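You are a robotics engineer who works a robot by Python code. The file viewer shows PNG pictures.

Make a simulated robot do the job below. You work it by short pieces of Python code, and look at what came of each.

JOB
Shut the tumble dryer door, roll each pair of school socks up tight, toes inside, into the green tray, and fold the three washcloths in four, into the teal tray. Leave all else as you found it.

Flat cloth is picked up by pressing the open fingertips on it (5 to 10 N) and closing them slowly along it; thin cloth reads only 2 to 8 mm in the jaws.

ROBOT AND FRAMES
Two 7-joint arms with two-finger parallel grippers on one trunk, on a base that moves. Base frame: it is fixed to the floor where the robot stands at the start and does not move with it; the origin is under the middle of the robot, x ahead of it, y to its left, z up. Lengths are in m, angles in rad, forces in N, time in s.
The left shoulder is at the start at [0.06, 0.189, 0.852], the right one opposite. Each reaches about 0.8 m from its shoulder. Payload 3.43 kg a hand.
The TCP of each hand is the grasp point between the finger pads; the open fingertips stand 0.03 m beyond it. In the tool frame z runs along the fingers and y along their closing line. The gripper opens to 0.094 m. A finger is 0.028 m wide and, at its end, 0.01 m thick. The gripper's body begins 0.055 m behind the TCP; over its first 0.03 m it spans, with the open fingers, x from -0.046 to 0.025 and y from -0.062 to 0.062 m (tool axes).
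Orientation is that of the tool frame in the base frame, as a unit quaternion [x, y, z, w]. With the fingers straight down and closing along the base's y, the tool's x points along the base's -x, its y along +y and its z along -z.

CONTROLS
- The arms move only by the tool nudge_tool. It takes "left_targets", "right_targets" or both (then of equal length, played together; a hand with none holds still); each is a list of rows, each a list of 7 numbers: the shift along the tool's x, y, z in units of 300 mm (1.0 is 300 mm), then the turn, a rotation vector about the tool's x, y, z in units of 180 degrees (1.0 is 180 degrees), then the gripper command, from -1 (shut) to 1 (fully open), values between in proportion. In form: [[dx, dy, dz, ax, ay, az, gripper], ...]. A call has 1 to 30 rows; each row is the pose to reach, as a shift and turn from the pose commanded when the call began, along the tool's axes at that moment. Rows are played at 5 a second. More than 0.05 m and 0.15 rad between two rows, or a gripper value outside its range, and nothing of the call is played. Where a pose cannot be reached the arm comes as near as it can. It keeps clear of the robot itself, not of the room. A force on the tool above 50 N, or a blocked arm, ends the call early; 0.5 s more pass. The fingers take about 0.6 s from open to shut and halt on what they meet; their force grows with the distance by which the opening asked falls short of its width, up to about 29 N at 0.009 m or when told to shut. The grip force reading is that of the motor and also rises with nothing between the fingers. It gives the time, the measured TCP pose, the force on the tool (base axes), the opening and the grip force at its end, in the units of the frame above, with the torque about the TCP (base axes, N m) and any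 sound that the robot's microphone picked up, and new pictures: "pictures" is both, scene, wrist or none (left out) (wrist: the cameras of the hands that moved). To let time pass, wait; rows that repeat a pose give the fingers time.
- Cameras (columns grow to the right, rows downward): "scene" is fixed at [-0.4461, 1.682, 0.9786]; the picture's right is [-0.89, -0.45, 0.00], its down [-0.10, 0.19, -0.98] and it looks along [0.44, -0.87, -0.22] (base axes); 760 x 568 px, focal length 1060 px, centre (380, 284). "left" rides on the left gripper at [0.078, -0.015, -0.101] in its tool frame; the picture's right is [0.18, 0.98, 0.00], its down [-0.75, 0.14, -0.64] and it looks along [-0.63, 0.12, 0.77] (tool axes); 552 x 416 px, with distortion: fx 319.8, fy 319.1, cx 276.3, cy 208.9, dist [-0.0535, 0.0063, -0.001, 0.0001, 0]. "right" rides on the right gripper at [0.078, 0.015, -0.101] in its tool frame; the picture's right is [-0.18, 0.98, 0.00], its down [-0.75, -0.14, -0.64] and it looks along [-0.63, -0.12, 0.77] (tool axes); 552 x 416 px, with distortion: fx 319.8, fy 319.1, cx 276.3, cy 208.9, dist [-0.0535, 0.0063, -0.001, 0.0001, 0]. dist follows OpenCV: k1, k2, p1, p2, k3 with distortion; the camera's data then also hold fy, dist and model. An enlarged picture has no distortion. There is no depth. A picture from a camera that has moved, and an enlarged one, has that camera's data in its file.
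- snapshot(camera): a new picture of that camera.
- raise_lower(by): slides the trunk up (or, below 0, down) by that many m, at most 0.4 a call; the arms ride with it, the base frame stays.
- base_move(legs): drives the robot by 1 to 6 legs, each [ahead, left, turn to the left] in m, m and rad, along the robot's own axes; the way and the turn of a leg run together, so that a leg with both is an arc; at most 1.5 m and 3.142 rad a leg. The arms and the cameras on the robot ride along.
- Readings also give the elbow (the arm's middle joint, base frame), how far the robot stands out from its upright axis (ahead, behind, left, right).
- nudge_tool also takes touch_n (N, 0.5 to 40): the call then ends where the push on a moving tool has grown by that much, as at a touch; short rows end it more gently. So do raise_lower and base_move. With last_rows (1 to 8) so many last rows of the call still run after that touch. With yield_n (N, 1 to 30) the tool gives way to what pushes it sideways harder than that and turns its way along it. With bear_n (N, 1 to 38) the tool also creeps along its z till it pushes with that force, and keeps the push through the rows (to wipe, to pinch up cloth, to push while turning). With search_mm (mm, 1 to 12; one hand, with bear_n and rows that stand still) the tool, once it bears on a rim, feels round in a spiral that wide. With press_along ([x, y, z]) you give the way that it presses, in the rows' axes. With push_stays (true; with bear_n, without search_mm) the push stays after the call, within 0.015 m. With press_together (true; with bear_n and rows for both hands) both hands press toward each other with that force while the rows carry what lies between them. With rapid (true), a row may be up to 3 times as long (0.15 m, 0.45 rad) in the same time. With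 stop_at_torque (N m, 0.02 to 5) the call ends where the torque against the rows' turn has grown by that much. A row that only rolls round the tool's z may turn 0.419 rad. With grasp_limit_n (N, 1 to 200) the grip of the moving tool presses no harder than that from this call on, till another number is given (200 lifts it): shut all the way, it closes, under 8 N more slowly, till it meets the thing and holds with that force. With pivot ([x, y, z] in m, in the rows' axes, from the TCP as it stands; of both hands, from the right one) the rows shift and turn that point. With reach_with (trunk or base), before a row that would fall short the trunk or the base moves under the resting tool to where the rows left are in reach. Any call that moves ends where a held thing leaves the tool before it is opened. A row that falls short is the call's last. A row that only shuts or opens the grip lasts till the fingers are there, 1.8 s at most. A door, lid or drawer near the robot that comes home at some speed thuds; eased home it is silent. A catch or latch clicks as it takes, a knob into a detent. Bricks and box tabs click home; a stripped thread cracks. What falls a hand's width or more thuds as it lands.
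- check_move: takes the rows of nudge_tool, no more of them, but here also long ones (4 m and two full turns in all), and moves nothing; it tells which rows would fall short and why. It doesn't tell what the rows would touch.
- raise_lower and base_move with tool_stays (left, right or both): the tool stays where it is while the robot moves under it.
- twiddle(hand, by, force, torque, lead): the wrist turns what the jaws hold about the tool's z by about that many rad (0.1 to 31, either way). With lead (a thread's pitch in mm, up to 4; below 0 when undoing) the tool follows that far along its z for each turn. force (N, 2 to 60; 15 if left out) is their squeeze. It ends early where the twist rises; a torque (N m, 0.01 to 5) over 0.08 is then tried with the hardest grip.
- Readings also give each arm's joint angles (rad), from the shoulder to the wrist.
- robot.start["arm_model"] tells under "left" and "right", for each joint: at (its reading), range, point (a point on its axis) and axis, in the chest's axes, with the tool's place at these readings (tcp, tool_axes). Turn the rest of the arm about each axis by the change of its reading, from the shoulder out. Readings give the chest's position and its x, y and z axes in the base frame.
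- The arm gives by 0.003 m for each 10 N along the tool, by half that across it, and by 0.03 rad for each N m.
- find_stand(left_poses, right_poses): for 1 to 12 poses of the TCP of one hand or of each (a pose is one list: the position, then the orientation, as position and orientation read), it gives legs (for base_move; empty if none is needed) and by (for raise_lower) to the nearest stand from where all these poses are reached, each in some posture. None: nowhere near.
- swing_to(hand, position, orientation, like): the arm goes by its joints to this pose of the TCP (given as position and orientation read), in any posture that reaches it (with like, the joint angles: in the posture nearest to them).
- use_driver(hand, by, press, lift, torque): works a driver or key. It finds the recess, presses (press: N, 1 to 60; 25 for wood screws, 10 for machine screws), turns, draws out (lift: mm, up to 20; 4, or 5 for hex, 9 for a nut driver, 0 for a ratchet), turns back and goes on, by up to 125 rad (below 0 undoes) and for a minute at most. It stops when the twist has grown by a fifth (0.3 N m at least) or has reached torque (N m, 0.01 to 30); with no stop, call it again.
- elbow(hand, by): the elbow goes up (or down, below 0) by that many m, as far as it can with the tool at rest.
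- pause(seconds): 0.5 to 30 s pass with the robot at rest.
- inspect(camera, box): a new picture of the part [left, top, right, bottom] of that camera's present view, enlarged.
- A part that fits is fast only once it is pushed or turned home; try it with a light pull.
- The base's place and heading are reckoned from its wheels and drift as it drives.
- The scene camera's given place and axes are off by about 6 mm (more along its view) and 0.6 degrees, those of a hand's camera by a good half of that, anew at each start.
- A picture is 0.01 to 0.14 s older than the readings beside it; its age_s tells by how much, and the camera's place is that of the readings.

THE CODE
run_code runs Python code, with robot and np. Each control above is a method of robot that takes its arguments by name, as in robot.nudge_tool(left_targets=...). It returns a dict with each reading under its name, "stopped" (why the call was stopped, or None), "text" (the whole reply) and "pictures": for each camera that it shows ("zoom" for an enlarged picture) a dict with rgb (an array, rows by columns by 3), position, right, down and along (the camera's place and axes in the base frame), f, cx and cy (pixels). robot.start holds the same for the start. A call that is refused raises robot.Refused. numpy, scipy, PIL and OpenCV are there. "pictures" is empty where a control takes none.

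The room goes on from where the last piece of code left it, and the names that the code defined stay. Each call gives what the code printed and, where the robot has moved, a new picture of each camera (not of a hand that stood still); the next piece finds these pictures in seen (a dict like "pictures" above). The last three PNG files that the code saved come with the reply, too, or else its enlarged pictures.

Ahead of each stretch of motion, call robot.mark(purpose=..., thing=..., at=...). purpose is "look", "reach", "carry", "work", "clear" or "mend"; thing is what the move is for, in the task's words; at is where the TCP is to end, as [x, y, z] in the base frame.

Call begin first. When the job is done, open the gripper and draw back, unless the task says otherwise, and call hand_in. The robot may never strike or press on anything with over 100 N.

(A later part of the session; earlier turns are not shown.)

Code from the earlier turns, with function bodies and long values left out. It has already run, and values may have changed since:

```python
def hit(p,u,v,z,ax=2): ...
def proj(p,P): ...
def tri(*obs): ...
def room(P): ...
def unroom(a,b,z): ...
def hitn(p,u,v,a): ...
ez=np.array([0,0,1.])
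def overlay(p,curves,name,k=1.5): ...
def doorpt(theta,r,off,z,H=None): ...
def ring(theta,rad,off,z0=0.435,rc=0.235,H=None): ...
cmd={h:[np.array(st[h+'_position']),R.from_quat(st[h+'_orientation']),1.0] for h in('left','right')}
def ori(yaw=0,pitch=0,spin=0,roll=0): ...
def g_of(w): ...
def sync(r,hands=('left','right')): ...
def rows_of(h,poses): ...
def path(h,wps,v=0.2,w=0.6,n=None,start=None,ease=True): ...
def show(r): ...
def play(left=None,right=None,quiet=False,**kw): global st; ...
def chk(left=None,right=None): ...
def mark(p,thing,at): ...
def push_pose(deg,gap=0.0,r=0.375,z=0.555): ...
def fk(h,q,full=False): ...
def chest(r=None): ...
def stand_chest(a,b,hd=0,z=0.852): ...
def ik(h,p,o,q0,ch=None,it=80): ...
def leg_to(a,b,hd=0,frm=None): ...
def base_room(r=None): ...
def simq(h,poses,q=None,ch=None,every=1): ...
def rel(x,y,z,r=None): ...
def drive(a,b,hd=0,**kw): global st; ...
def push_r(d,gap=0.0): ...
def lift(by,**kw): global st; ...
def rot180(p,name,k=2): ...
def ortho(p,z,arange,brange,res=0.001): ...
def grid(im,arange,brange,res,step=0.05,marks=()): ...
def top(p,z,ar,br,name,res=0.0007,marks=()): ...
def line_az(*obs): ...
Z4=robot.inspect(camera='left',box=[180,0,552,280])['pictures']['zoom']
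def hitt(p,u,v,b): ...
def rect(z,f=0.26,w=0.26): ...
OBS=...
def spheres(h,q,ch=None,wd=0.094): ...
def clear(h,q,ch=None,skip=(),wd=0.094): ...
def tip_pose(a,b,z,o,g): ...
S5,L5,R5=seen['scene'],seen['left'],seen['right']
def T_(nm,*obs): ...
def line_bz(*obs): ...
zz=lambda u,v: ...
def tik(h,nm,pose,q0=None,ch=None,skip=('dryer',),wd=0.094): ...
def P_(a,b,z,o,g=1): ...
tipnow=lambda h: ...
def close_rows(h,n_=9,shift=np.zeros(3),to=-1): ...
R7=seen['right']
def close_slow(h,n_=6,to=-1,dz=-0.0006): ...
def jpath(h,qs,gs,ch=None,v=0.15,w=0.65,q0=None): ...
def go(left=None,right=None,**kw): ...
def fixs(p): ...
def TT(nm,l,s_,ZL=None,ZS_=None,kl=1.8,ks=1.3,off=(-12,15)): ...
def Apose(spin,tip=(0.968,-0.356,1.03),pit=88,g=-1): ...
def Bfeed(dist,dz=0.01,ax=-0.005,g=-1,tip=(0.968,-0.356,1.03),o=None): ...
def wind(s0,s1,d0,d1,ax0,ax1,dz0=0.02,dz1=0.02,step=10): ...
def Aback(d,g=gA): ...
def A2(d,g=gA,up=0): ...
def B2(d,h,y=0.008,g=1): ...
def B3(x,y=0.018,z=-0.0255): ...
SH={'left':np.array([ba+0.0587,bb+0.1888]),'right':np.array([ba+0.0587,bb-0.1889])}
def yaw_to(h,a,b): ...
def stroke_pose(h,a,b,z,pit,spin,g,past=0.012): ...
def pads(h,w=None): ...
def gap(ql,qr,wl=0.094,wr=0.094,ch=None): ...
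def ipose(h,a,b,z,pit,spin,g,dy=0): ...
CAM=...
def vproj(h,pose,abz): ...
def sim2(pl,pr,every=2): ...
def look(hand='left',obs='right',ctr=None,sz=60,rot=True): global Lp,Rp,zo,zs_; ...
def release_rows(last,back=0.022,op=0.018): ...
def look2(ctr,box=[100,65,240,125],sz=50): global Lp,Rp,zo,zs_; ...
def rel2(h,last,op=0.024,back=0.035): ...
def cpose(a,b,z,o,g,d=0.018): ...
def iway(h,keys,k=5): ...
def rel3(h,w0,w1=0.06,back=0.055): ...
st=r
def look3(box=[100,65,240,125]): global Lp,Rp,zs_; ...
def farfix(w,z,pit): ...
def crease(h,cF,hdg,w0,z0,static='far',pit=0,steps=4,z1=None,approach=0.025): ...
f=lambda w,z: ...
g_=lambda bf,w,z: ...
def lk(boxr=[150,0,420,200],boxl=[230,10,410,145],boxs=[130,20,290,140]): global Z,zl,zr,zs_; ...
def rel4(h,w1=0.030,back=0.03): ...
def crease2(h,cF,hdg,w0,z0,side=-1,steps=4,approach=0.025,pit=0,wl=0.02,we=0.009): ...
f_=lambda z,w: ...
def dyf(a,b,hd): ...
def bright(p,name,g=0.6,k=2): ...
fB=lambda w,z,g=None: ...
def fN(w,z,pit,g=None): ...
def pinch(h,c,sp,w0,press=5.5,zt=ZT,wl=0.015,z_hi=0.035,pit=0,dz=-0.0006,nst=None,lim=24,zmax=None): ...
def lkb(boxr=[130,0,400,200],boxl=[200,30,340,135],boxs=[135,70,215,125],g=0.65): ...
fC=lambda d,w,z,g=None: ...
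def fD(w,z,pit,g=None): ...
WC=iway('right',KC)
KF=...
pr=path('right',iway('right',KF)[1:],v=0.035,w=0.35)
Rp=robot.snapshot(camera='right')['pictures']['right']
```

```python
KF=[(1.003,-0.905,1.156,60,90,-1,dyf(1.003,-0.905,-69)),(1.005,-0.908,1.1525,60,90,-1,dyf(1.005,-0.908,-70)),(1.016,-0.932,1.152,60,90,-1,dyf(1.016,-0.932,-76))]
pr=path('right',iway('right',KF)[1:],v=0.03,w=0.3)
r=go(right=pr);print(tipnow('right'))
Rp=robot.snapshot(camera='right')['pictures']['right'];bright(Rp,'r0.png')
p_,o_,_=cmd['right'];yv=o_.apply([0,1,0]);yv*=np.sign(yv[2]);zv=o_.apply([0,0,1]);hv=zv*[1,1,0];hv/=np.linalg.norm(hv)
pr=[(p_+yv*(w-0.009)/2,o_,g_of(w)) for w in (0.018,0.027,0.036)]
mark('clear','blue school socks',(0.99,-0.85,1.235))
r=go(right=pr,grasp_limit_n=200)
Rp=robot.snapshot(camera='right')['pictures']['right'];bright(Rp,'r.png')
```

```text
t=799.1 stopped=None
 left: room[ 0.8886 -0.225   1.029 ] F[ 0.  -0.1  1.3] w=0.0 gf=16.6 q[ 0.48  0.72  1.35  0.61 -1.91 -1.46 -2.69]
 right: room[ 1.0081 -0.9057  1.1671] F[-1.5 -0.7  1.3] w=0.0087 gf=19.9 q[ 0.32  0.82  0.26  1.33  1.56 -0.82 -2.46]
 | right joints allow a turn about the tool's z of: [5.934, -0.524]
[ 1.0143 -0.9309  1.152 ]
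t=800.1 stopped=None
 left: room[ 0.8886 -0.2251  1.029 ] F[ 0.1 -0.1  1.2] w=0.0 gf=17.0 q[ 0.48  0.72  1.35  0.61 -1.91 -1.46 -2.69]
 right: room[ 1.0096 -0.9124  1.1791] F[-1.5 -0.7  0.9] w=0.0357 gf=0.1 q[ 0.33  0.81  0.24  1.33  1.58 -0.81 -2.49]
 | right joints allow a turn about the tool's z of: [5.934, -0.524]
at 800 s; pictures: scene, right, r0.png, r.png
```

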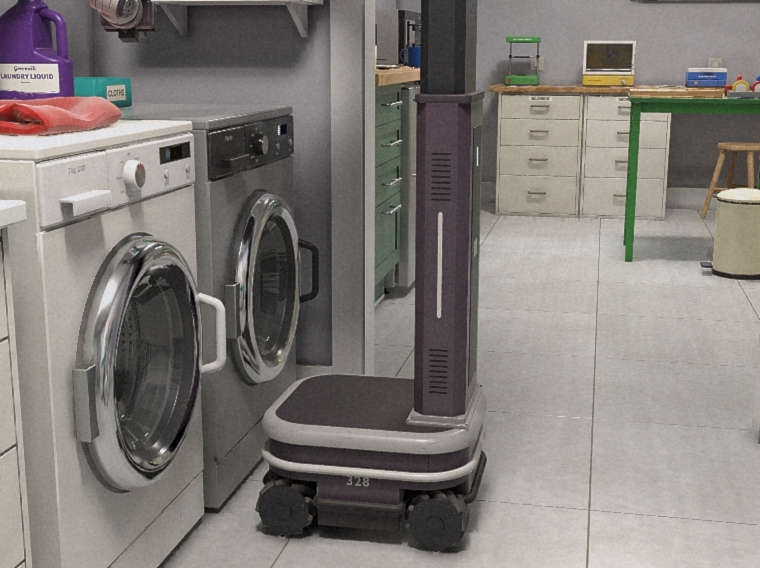

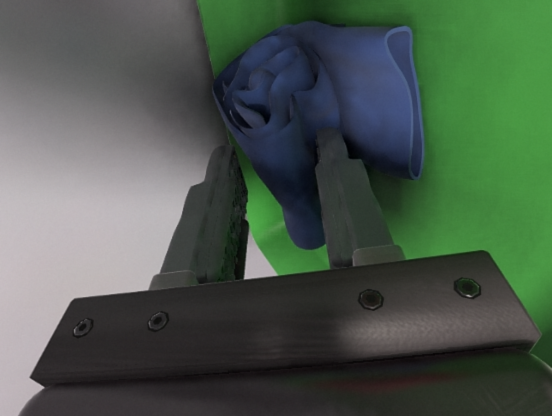

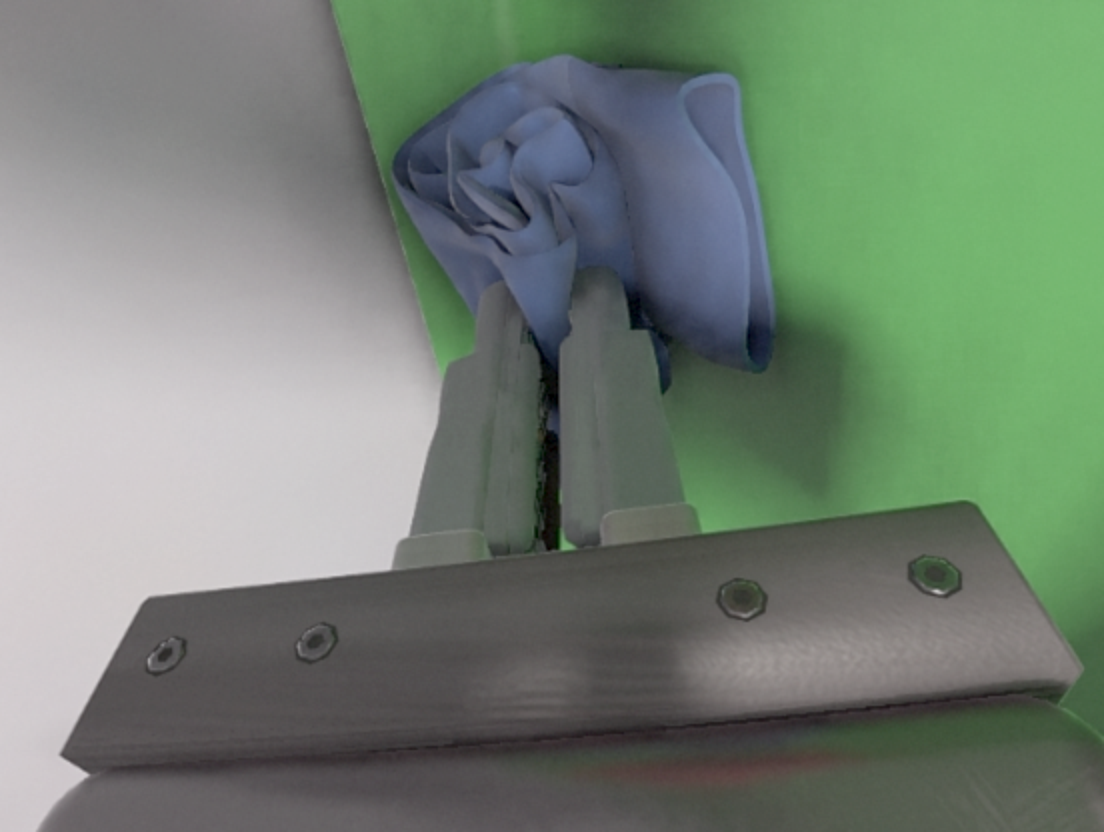

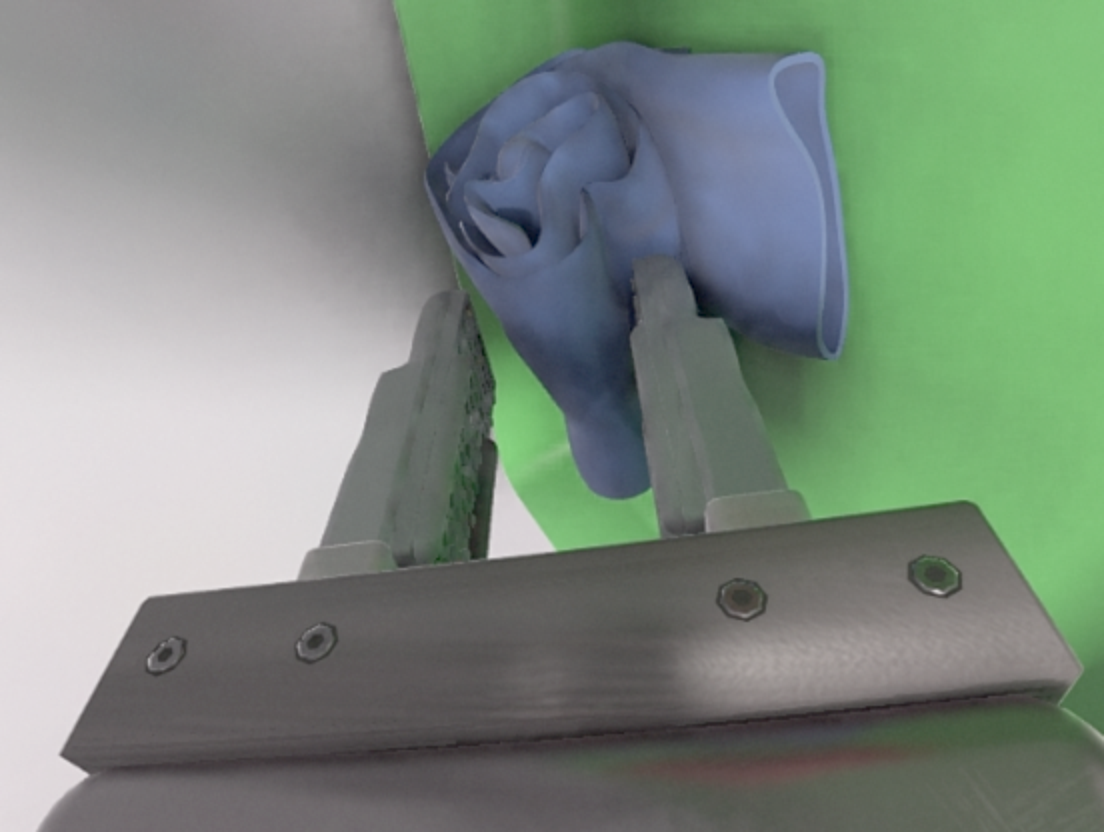

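```python
p1,o_,G=cmd['right']
pr=path('right',[(p1-hv*0.018+ez*0.001,o_,G),(p1-hv*0.036+ez*0.004,o_,G)],v=0.035)
r=go(right=pr);print(tipnow('right'))
Rp=robot.snapshot(camera='right')['pictures']['right'];bright(Rp,'r.png')
top(Rp,1.135,(0.92,1.12),(-1.01,-0.81),'tr.png',0.0004)
```

```text
t=802.0 stopped=None
 left: room[ 0.8885 -0.2249  1.029 ] F[ 0.1 -0.1  1.3] w=0.0 gf=16.4 q[ 0.48  0.72  1.35  0.61 -1.91 -1.46 -2.69]
 right: room[ 1.0011 -0.8768  1.1827] F[-1.3 -1.   0.8] w=0.0357 gf=0.1 q[ 0.27  0.74  0.27  1.41  1.58 -0.85 -2.42]
 | right joints allow a turn about the tool's z of: [5.934, -0.524]
[ 1.0075 -0.902   1.1676]
at 802 s; pictures: scene, right, r.png, tr.png
```

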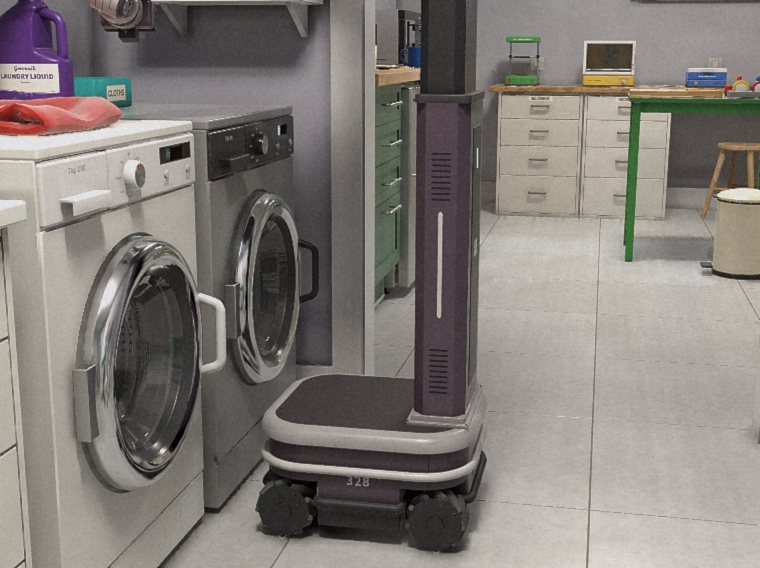

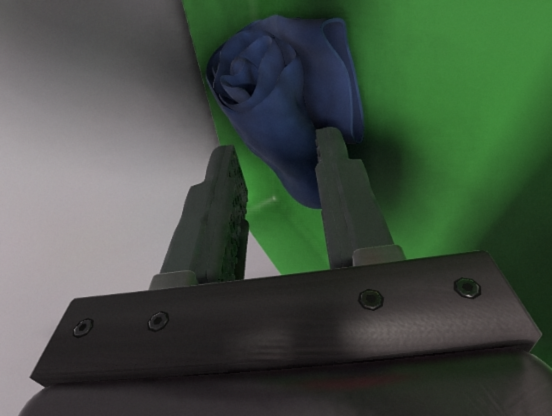

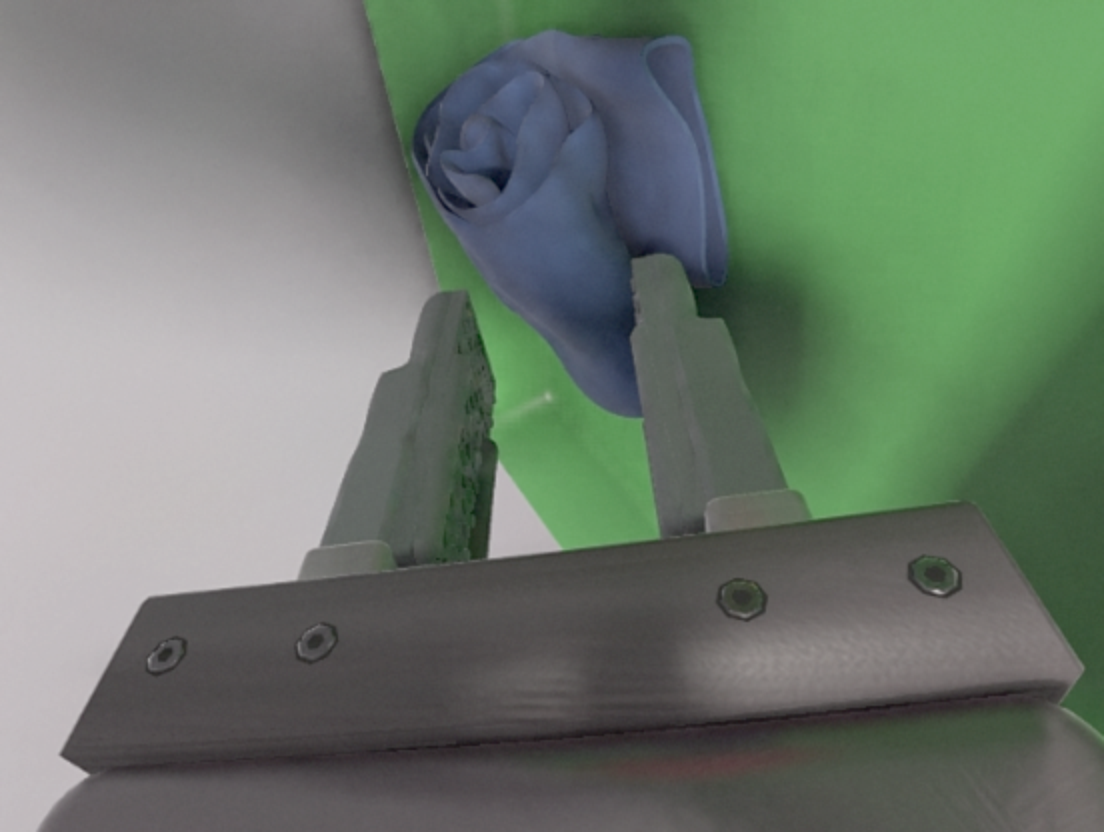

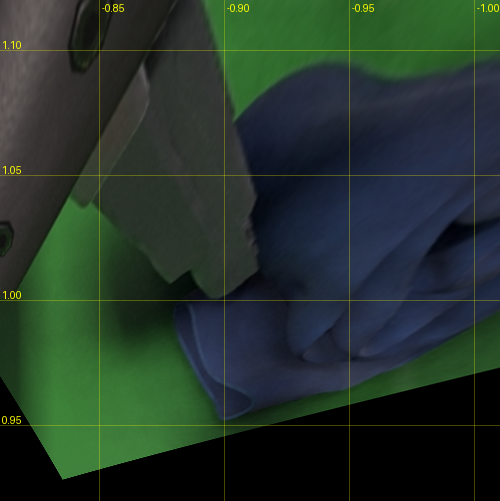

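```python
def lowtip(a,b,z,w,hd,pit=60):
    o=ori(hd,pit,90);yv=o.apply([0,1,0]);yv*=np.sign(yv[2])
    return (unroom(a,b,z)+yv*(w/2+0.01)-o.apply([0,0,0.03]),o,g_of(w))
p_,o_,_=cmd['right'];print(room(p_+o_.apply([0,0,0.03])-yv*0.028))
hd=-71;u_=np.array([np.cos(np.radians(hd)),np.sin(np.radians(hd))]);cL=np.array([0.981,-0.901])
pr=path('right',[lowtip(0.992,-0.888,1.152,0.052,-74),lowtip(*cL,1.143,0.06,hd)],v=0.04,w=0.3)
mark('work','blue school socks',(0.99,-0.915,1.18))
r=go(right=pr,quiet=True)
r=play(right=[lowtip(*cL,z_,0.06,hd) for z_ in np.arange(1.141,1.122,-0.002)],touch_n=3)
p_,o_,_=cmd['right'];yv=o_.apply([0,1,0]);yv*=np.sign(yv[2]);print(room(p_+o_.apply([0,0,0.03])-yv*0.04))
Rp=robot.snapshot(camera='right')['pictures']['right'];bright(Rp,'r.png')
```

```text
[ 1.0055 -0.89    1.1434]
t=805.9 stopped=stopped in row 9 (right hand): the force on the tool changed by as much as was asked; the commanded pose now lies on the row's line, as far along as the tool got
 left: room[ 0.8885 -0.2249  1.029 ] F[ 0.3 -0.1  1.3] w=0.0 gf=16.8 q[ 0.48  0.73  1.35  0.61 -1.91 -1.46 -2.69]
 right: room[ 0.9781 -0.8941  1.1803] F[-1.3 -1.5  2.1] w=0.0594 gf=0.1 q[ 0.34  0.64  0.35  1.52  1.37 -0.77 -2.3 ]
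 | right joints allow a turn about the tool's z of: [5.934, -0.698] | stopped in row 9 (right hand): the force on the tool changed by as much as was asked; the commanded pose now lies on the row's line, as far along as the tool got
[ 0.9801 -0.8999  1.1307]
at 806 s; pictures: scene, right, r.png
```

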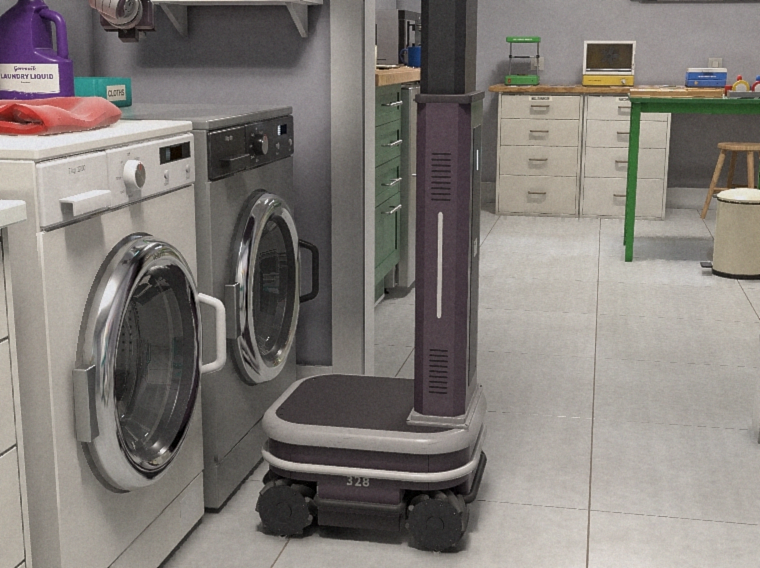

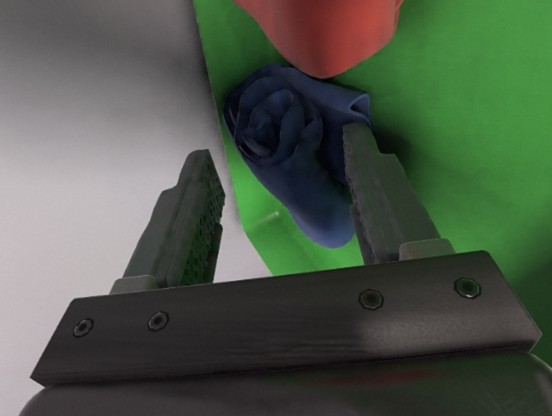

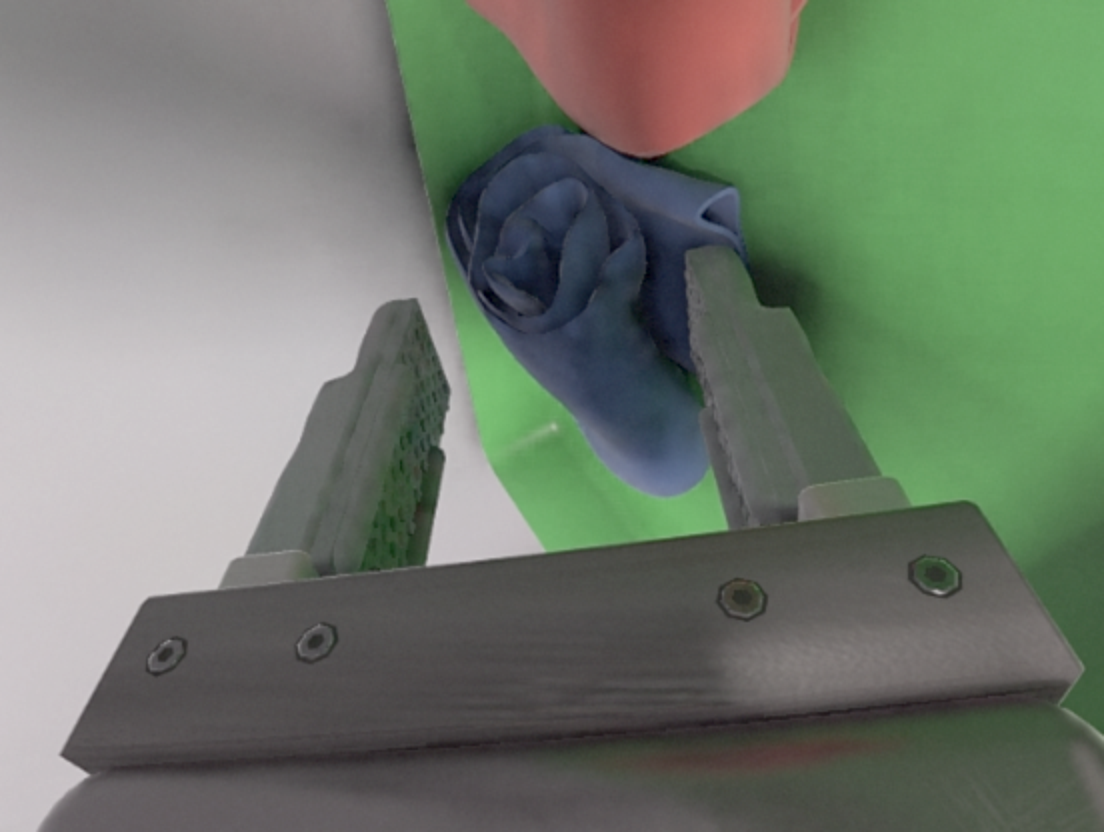

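```python
p_,o_,G=cmd['right'];d_=unroom(np.cos(np.radians(-66)),np.sin(np.radians(-66)),0)-unroom(0,0,0)
pr=[(p_+d_*s-ez*0.0004,o_,G) for s in np.linspace(0.003,0.024,7)]
r=go(right=pr)
Rp=robot.snapshot(camera='right')['pictures']['right'];bright(Rp,'r.png')
```

```text
t=807.5 stopped=None
 left: room[ 0.8884 -0.2244  1.029 ] F[ 0.3 -0.1  1.2] w=0.0 gf=16.3 q[ 0.48  0.73  1.35  0.61 -1.91 -1.46 -2.69]
 right: room[ 0.9864 -0.9145  1.1797] F[-2.9  1.2  4.6] w=0.0594 gf=0.1 q[ 0.37  0.69  0.32  1.46  1.39 -0.74 -2.36]
 | right joints allow a turn about the tool's z of: [6.109, -0.698]
at 808 s; pictures: scene, right, r.png
```

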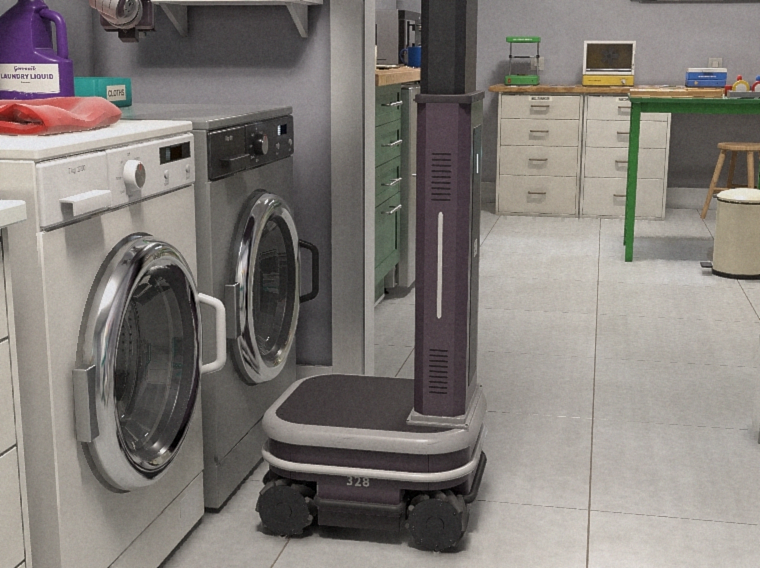

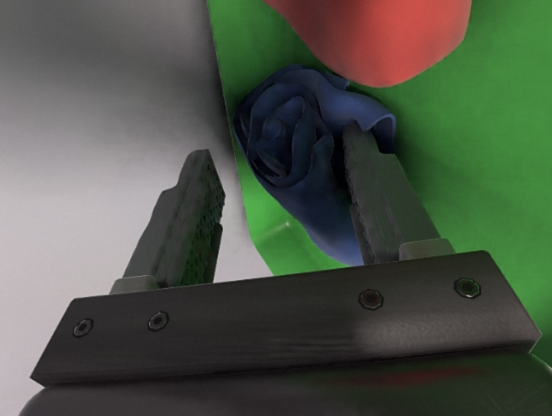

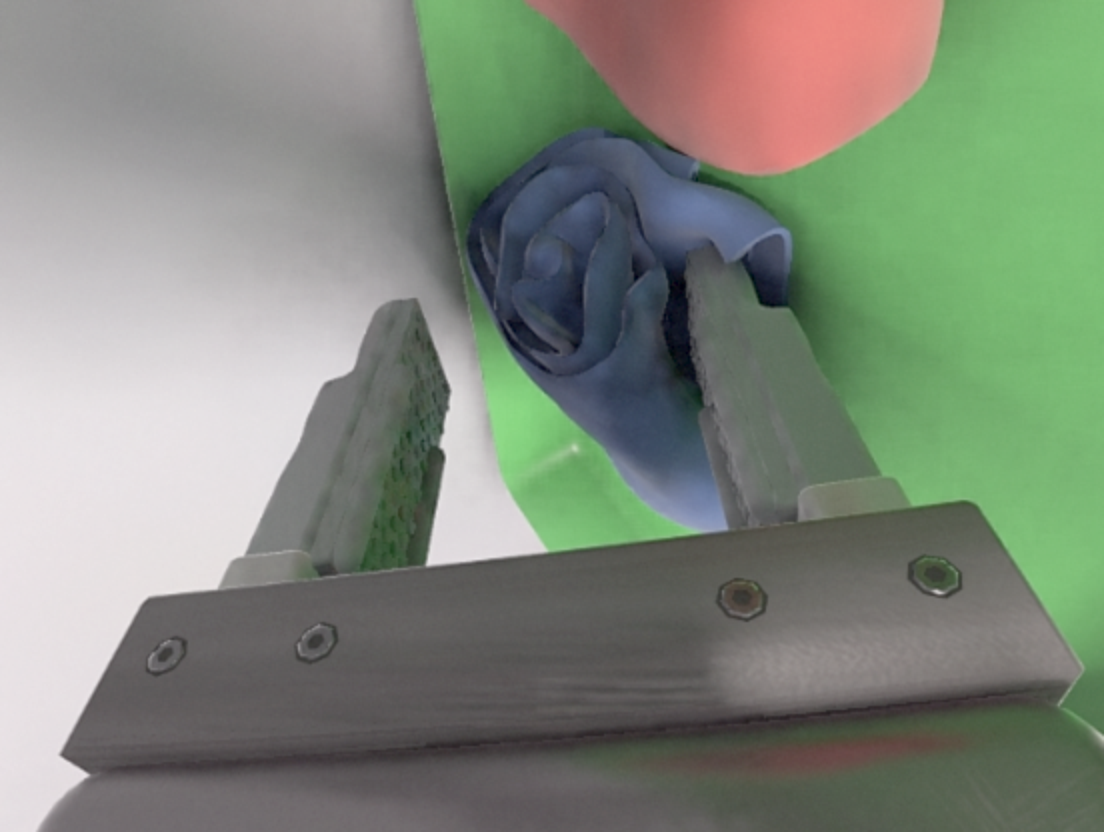

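```python
p_,o_,G=cmd['right']
pr=path('right',[(p_+ez*0.008-d_*0.003,o_,G),(p_+ez*0.02-d_*0.022,o_,G),(p_+ez*0.06-d_*0.04,o_,G)],v=0.05)
mark('clear','blue school socks',(0.96,-0.80,1.28))
r=go(right=pr,quiet=True)
a0,b0,z0=tipnow('right')
KC=[(a0,b0,z0,60,90,G,dyf(a0,b0,-71)),(0.975,-0.865,1.262,52,80,G,dyf(0.975,-0.865,-62))]
pr=path('right',iway('right',KC)[1:],v=0.08,w=0.4)
r=go(right=pr)
Rp=robot.snapshot(camera='right')['pictures']['right'];bright(Rp,'r.png')
top(Rp,1.145,(0.90,1.13),(-1.01,-0.83),'tr.png',0.0003)
```

```text
t=811.7 stopped=None
 left: room[ 0.8886 -0.225   1.029 ] F[0.2 0.1 1.4] w=0.0 gf=16.5 q[ 0.48  0.73  1.35  0.61 -1.91 -1.46 -2.69]
 right: room[ 0.9634 -0.8451  1.2794] F[-1.3 -0.8  0.3] w=0.0597 gf=0.0 q[ 0.31  0.36  0.21  1.73  1.72 -0.59 -2.62]
 | right joints allow a turn about the tool's z of: [6.283, -0.349]
at 812 s; pictures: scene, right, r.png, tr.png
```

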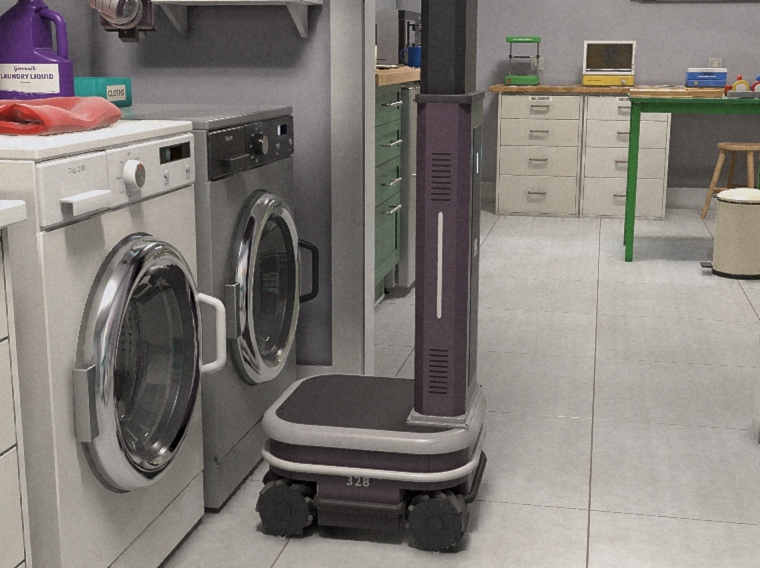

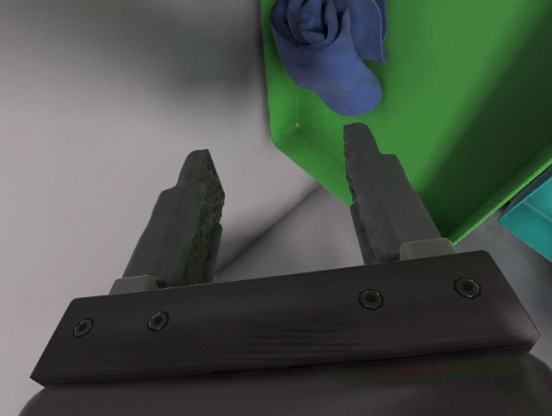

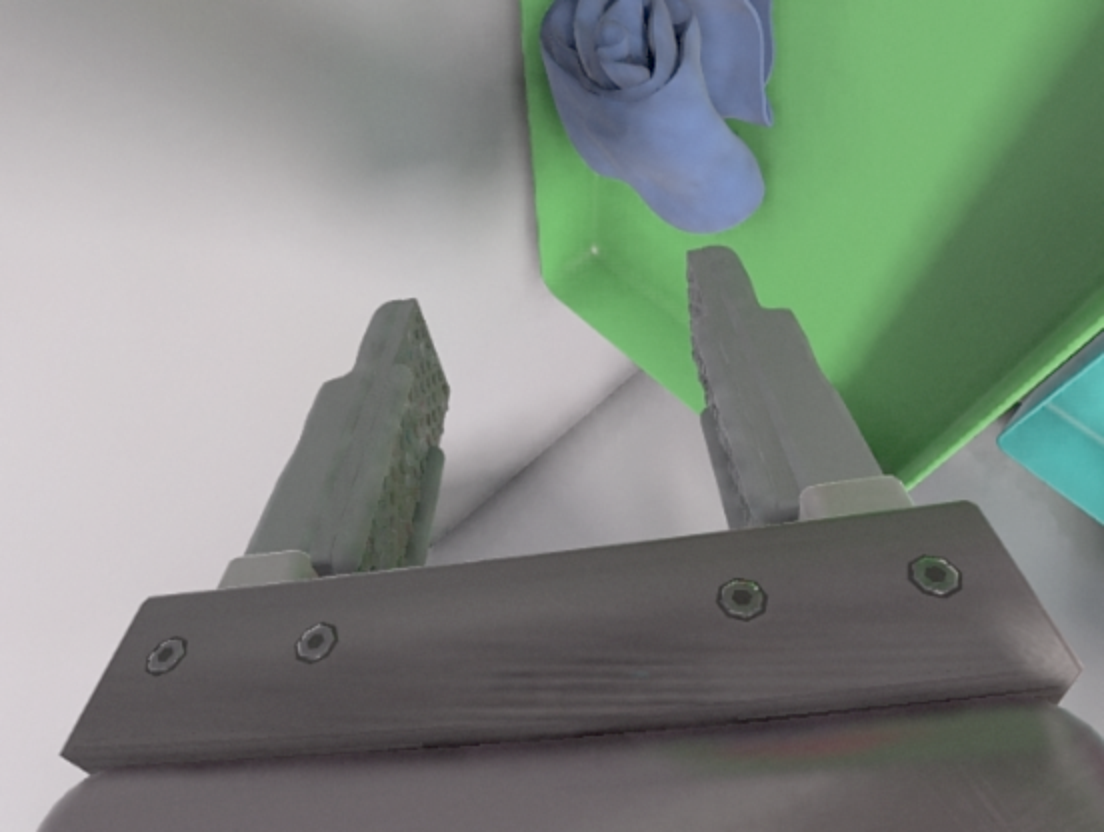

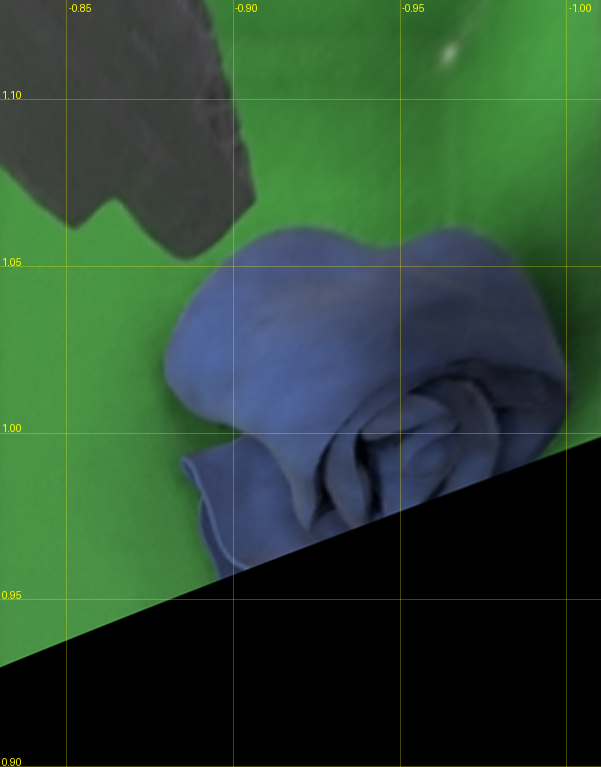

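```python
print(OBS)
print(SH)
from PIL import Image
ps=robot.snapshot(camera='scene')['pictures']['scene']; pl_=robot.snapshot(camera='left')['pictures']['left']; pr_=robot.snapshot(camera='right')['pictures']['right']
Image.fromarray(ps['rgb']).save('s.png');Image.fromarray(pl_['rgb']).save('l.png');Image.fromarray(pr_['rgb']).save('r.png')
print(st['text'])
```

```text
{'shelf': ((0.715, 1.165), (-1.0, -0.755), (1.1, 1.175)), 'wall': ((0.57, 1.5), (-1.1, -0.94), (0, 2.2)), 'rail': ((1.125, 1.19), (-0.71, 0.2), (1.145, 1.295)), 'upshelf': ((1.2, 1.46), (-0.9, 0.4), (1.435, 1.6)), 'bottle': ((1.155, 1.34), (-0.48, -0.385), (0.85, 1.14)), 'teal': ((1.138, 1.35), (-0.725, -0.53), (0.85, 0.925)), 'dryer': ((0.775, 1.4), (-0.885, -0.275), (0, 0.85)), 'washer': ((0.79, 1.4), (-0.245, 0.37), (0, 0.85)), 'towel': ((0.88, 1.28), (-0.08, 0.32), (0.85, 0.9))}
{'left': array([ 0.5059, -0.206 ]), 'right': array([ 0.5059, -0.5837])}
time: 811.7
left_position: [0.9165, 0.0167, 1.029]
left_orientation: [0.676, -0.406, 0.525, 0.32]
left_force: [0.2, 0.1, 1.4]
left_wrist_torque: [0.16, 0.1, -0.04]
left_width: 0.0
left_grip_force: 16.5
left_joint angles: [0.476, 0.726, 1.346, 0.606, -1.913, -1.464, -2.69]
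left_elbow: [0.711, 0.089, 1.307]
right_position: [1.1518, -0.5619, 1.2794]
right_orientation: [-0.26, 0.86, -0.392, 0.197]
right_force: [-1.3, -0.8, 0.3]
right_wrist_torque: [0.09, -0.09, 0.16]
right_width: 0.0597
right_grip_force: 0.0
right_joint angles: [0.309, 0.356, 0.206, 1.733, 1.724, -0.59, -2.615]
right_elbow: [0.813, -0.4362, 1.5598]
right joints allow a turn about the tool's z of: [6.283, -0.349]
trunk travel left (down, up): [-0.867, 0.123]
robot x, y, heading: [0.5353, -0.2633, 0.266]
stands out: [0.55, 0.25, 0.41, 0.5]
chest position: [0.5378, -0.2623, 1.2943]
chest axes: [[0.9643, 0.2648, -0.0018], [-0.2648, 0.9643, 0.0], [0.0017, 0.0005, 1.0]]
at 812 s; pictures: s.png, l.png, r.png
```

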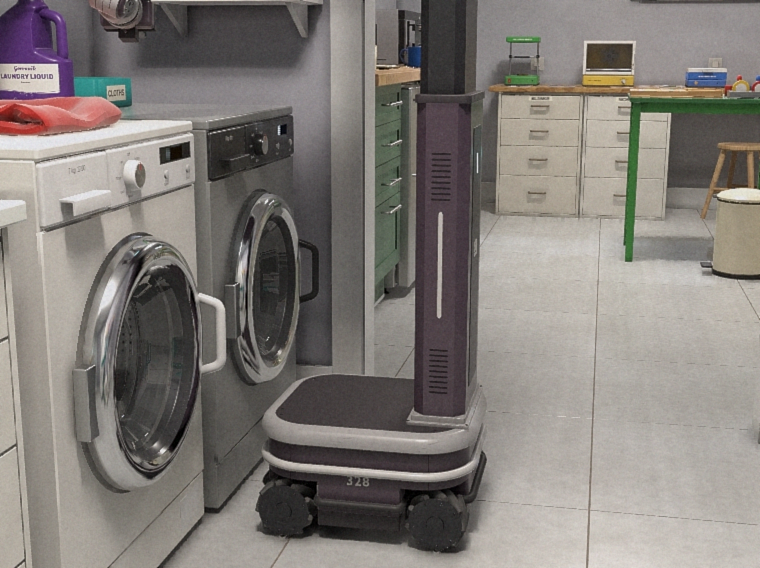

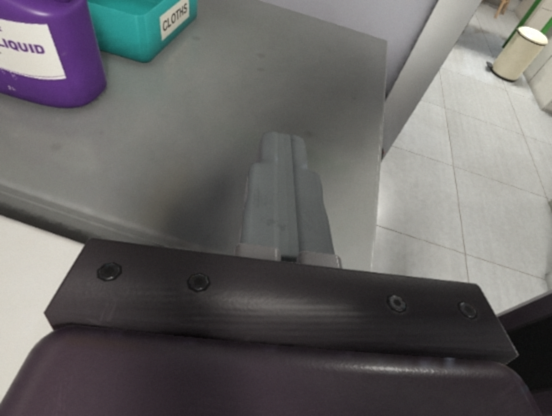

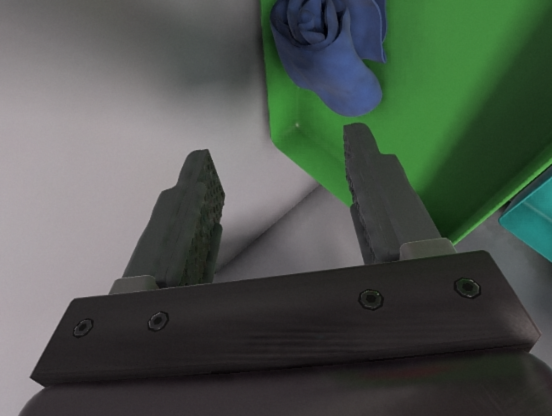

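```python
import os,glob
print(os.getcwd(),sorted(glob.glob('*.png')))
out=[]
for k,v in list(globals().items()):
    if isinstance(v,dict) and 'rgb' in v and 'position' in v:
        try:
            uv=proj(v,[unroom(1.163,-0.55,1.25),unroom(1.163,-0.26,1.25),unroom(1.163,0.02,1.25),unroom(1.24,-0.63,0.9)])
            d=(np.array([unroom(1.163,-0.55,1.25),unroom(1.163,-0.26,1.25),unroom(1.163,0.02,1.25),unroom(1.24,-0.63,0.9)])-v['position'])@np.array(v['along'])
            H,W=v['rgb'].shape[:2]
            vis=[(0<=a<W and 0<=b<H and dd>0) for (a,b),dd in zip(uv,d)]
            if any(vis): print(k,np.round(room(v['position']),3),vis)
        except Exception as e: print(k,e)
print(CAM)
```

```text
/workdir/runs/start0 ['a.png', 'b.png', 'c.png', 'h.png', 'l.png', 'o.png', 'r.png', 'r0.png', 's.png', 't.png', 't2.png', 'tl.png', 'tr.png', 'z.png', 'z0.png', 'z1.png', 'z2.png', 'z3.png', 'zl.png', 'zr.png', 'zr2.png']
S0 [0.012 1.74  0.979] [np.False_, np.False_, np.False_, np.True_]
S1 [0.012 1.74  0.979] [np.False_, np.False_, np.False_, np.True_]
R1 [ 0.064 -0.387  0.839] [np.False_, np.False_, np.False_, np.True_]
S2 [0.012 1.74  0.979] [np.False_, np.False_, np.False_, np.True_]
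L2 [ 0.333 -0.391  0.606] [np.False_, np.False_, np.False_, np.True_]
S3 [0.012 1.74  0.979] [np.False_, np.False_, np.False_, np.True_]
L3 [ 0.37  -0.254  1.115] [np.False_, np.True_, np.True_, np.True_]
R3 [ 0.371 -0.593  1.111] [np.True_, np.True_, np.False_, np.True_]
ZR3 [ 0.371 -0.593  1.111] [np.False_, np.False_, np.False_, np.True_]
L4 [ 0.481 -0.284  1.278] [np.True_, np.True_, np.False_, np.False_]
Z4 [ 0.481 -0.284  1.278] [np.True_, np.True_, np.False_, np.False_]
S4 [0.012 1.74  0.979] [np.False_, np.False_, np.False_, np.True_]
S5 [0.012 1.74  0.979] [np.False_, np.False_, np.False_, np.True_]
L5 [ 0.86  -0.26   1.278] [np.True_, np.True_, np.False_, np.False_]
R5 [ 0.749 -0.57   1.111] [np.False_, np.False_, np.False_, np.True_]
zr [ 0.831 -0.655  1.122] [np.False_, np.False_, np.False_, np.True_]
Z5 [ 0.749 -0.57   1.111] [np.False_, np.False_, np.False_, np.True_]
L6 [ 0.793 -0.07   1.215] [np.False_, np.False_, np.False_, np.True_]
R6 [ 0.934 -0.646  0.961] [np.False_, np.False_, np.False_, np.True_]
R7 [ 0.71  -0.375  1.16 ] [np.True_, np.True_, np.True_, np.False_]
S7 [0.012 1.74  0.979] [np.False_, np.False_, np.False_, np.True_]
L7 [ 0.792 -0.069  1.214] [np.False_, np.False_, np.False_, np.True_]
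S [0.012 1.74  0.979] [np.False_, np.False_, np.False_, np.True_]
Sp [0.012 1.74  0.979] [np.False_, np.False_, np.False_, np.True_]
ps [0.012 1.74  0.979] [np.False_, np.False_, np.False_, np.True_]
{'left': (array([ 0.078, -0.015, -0.101]), array([0.18, 0.98, 0.  ]), array([-0.75,  0.14, -0.64]), array([-0.63,  0.12,  0.77])), 'right': (array([ 0.078,  0.015, -0.101]), array([-0.18,  0.98,  0.  ]), array([-0.75, -0.14, -0.64]), array([-0.63, -0.12,  0.77]))}
at 812 s; pictures: none, as the robot has not moved
```

```python
bright(R7,'a.png',0.8,2);bright(L5,'b.png',0.8,2);bright(Z4,'c.png',0.8,1)
```

```text
at 812 s; pictures: a.png, b.png, c.png
```

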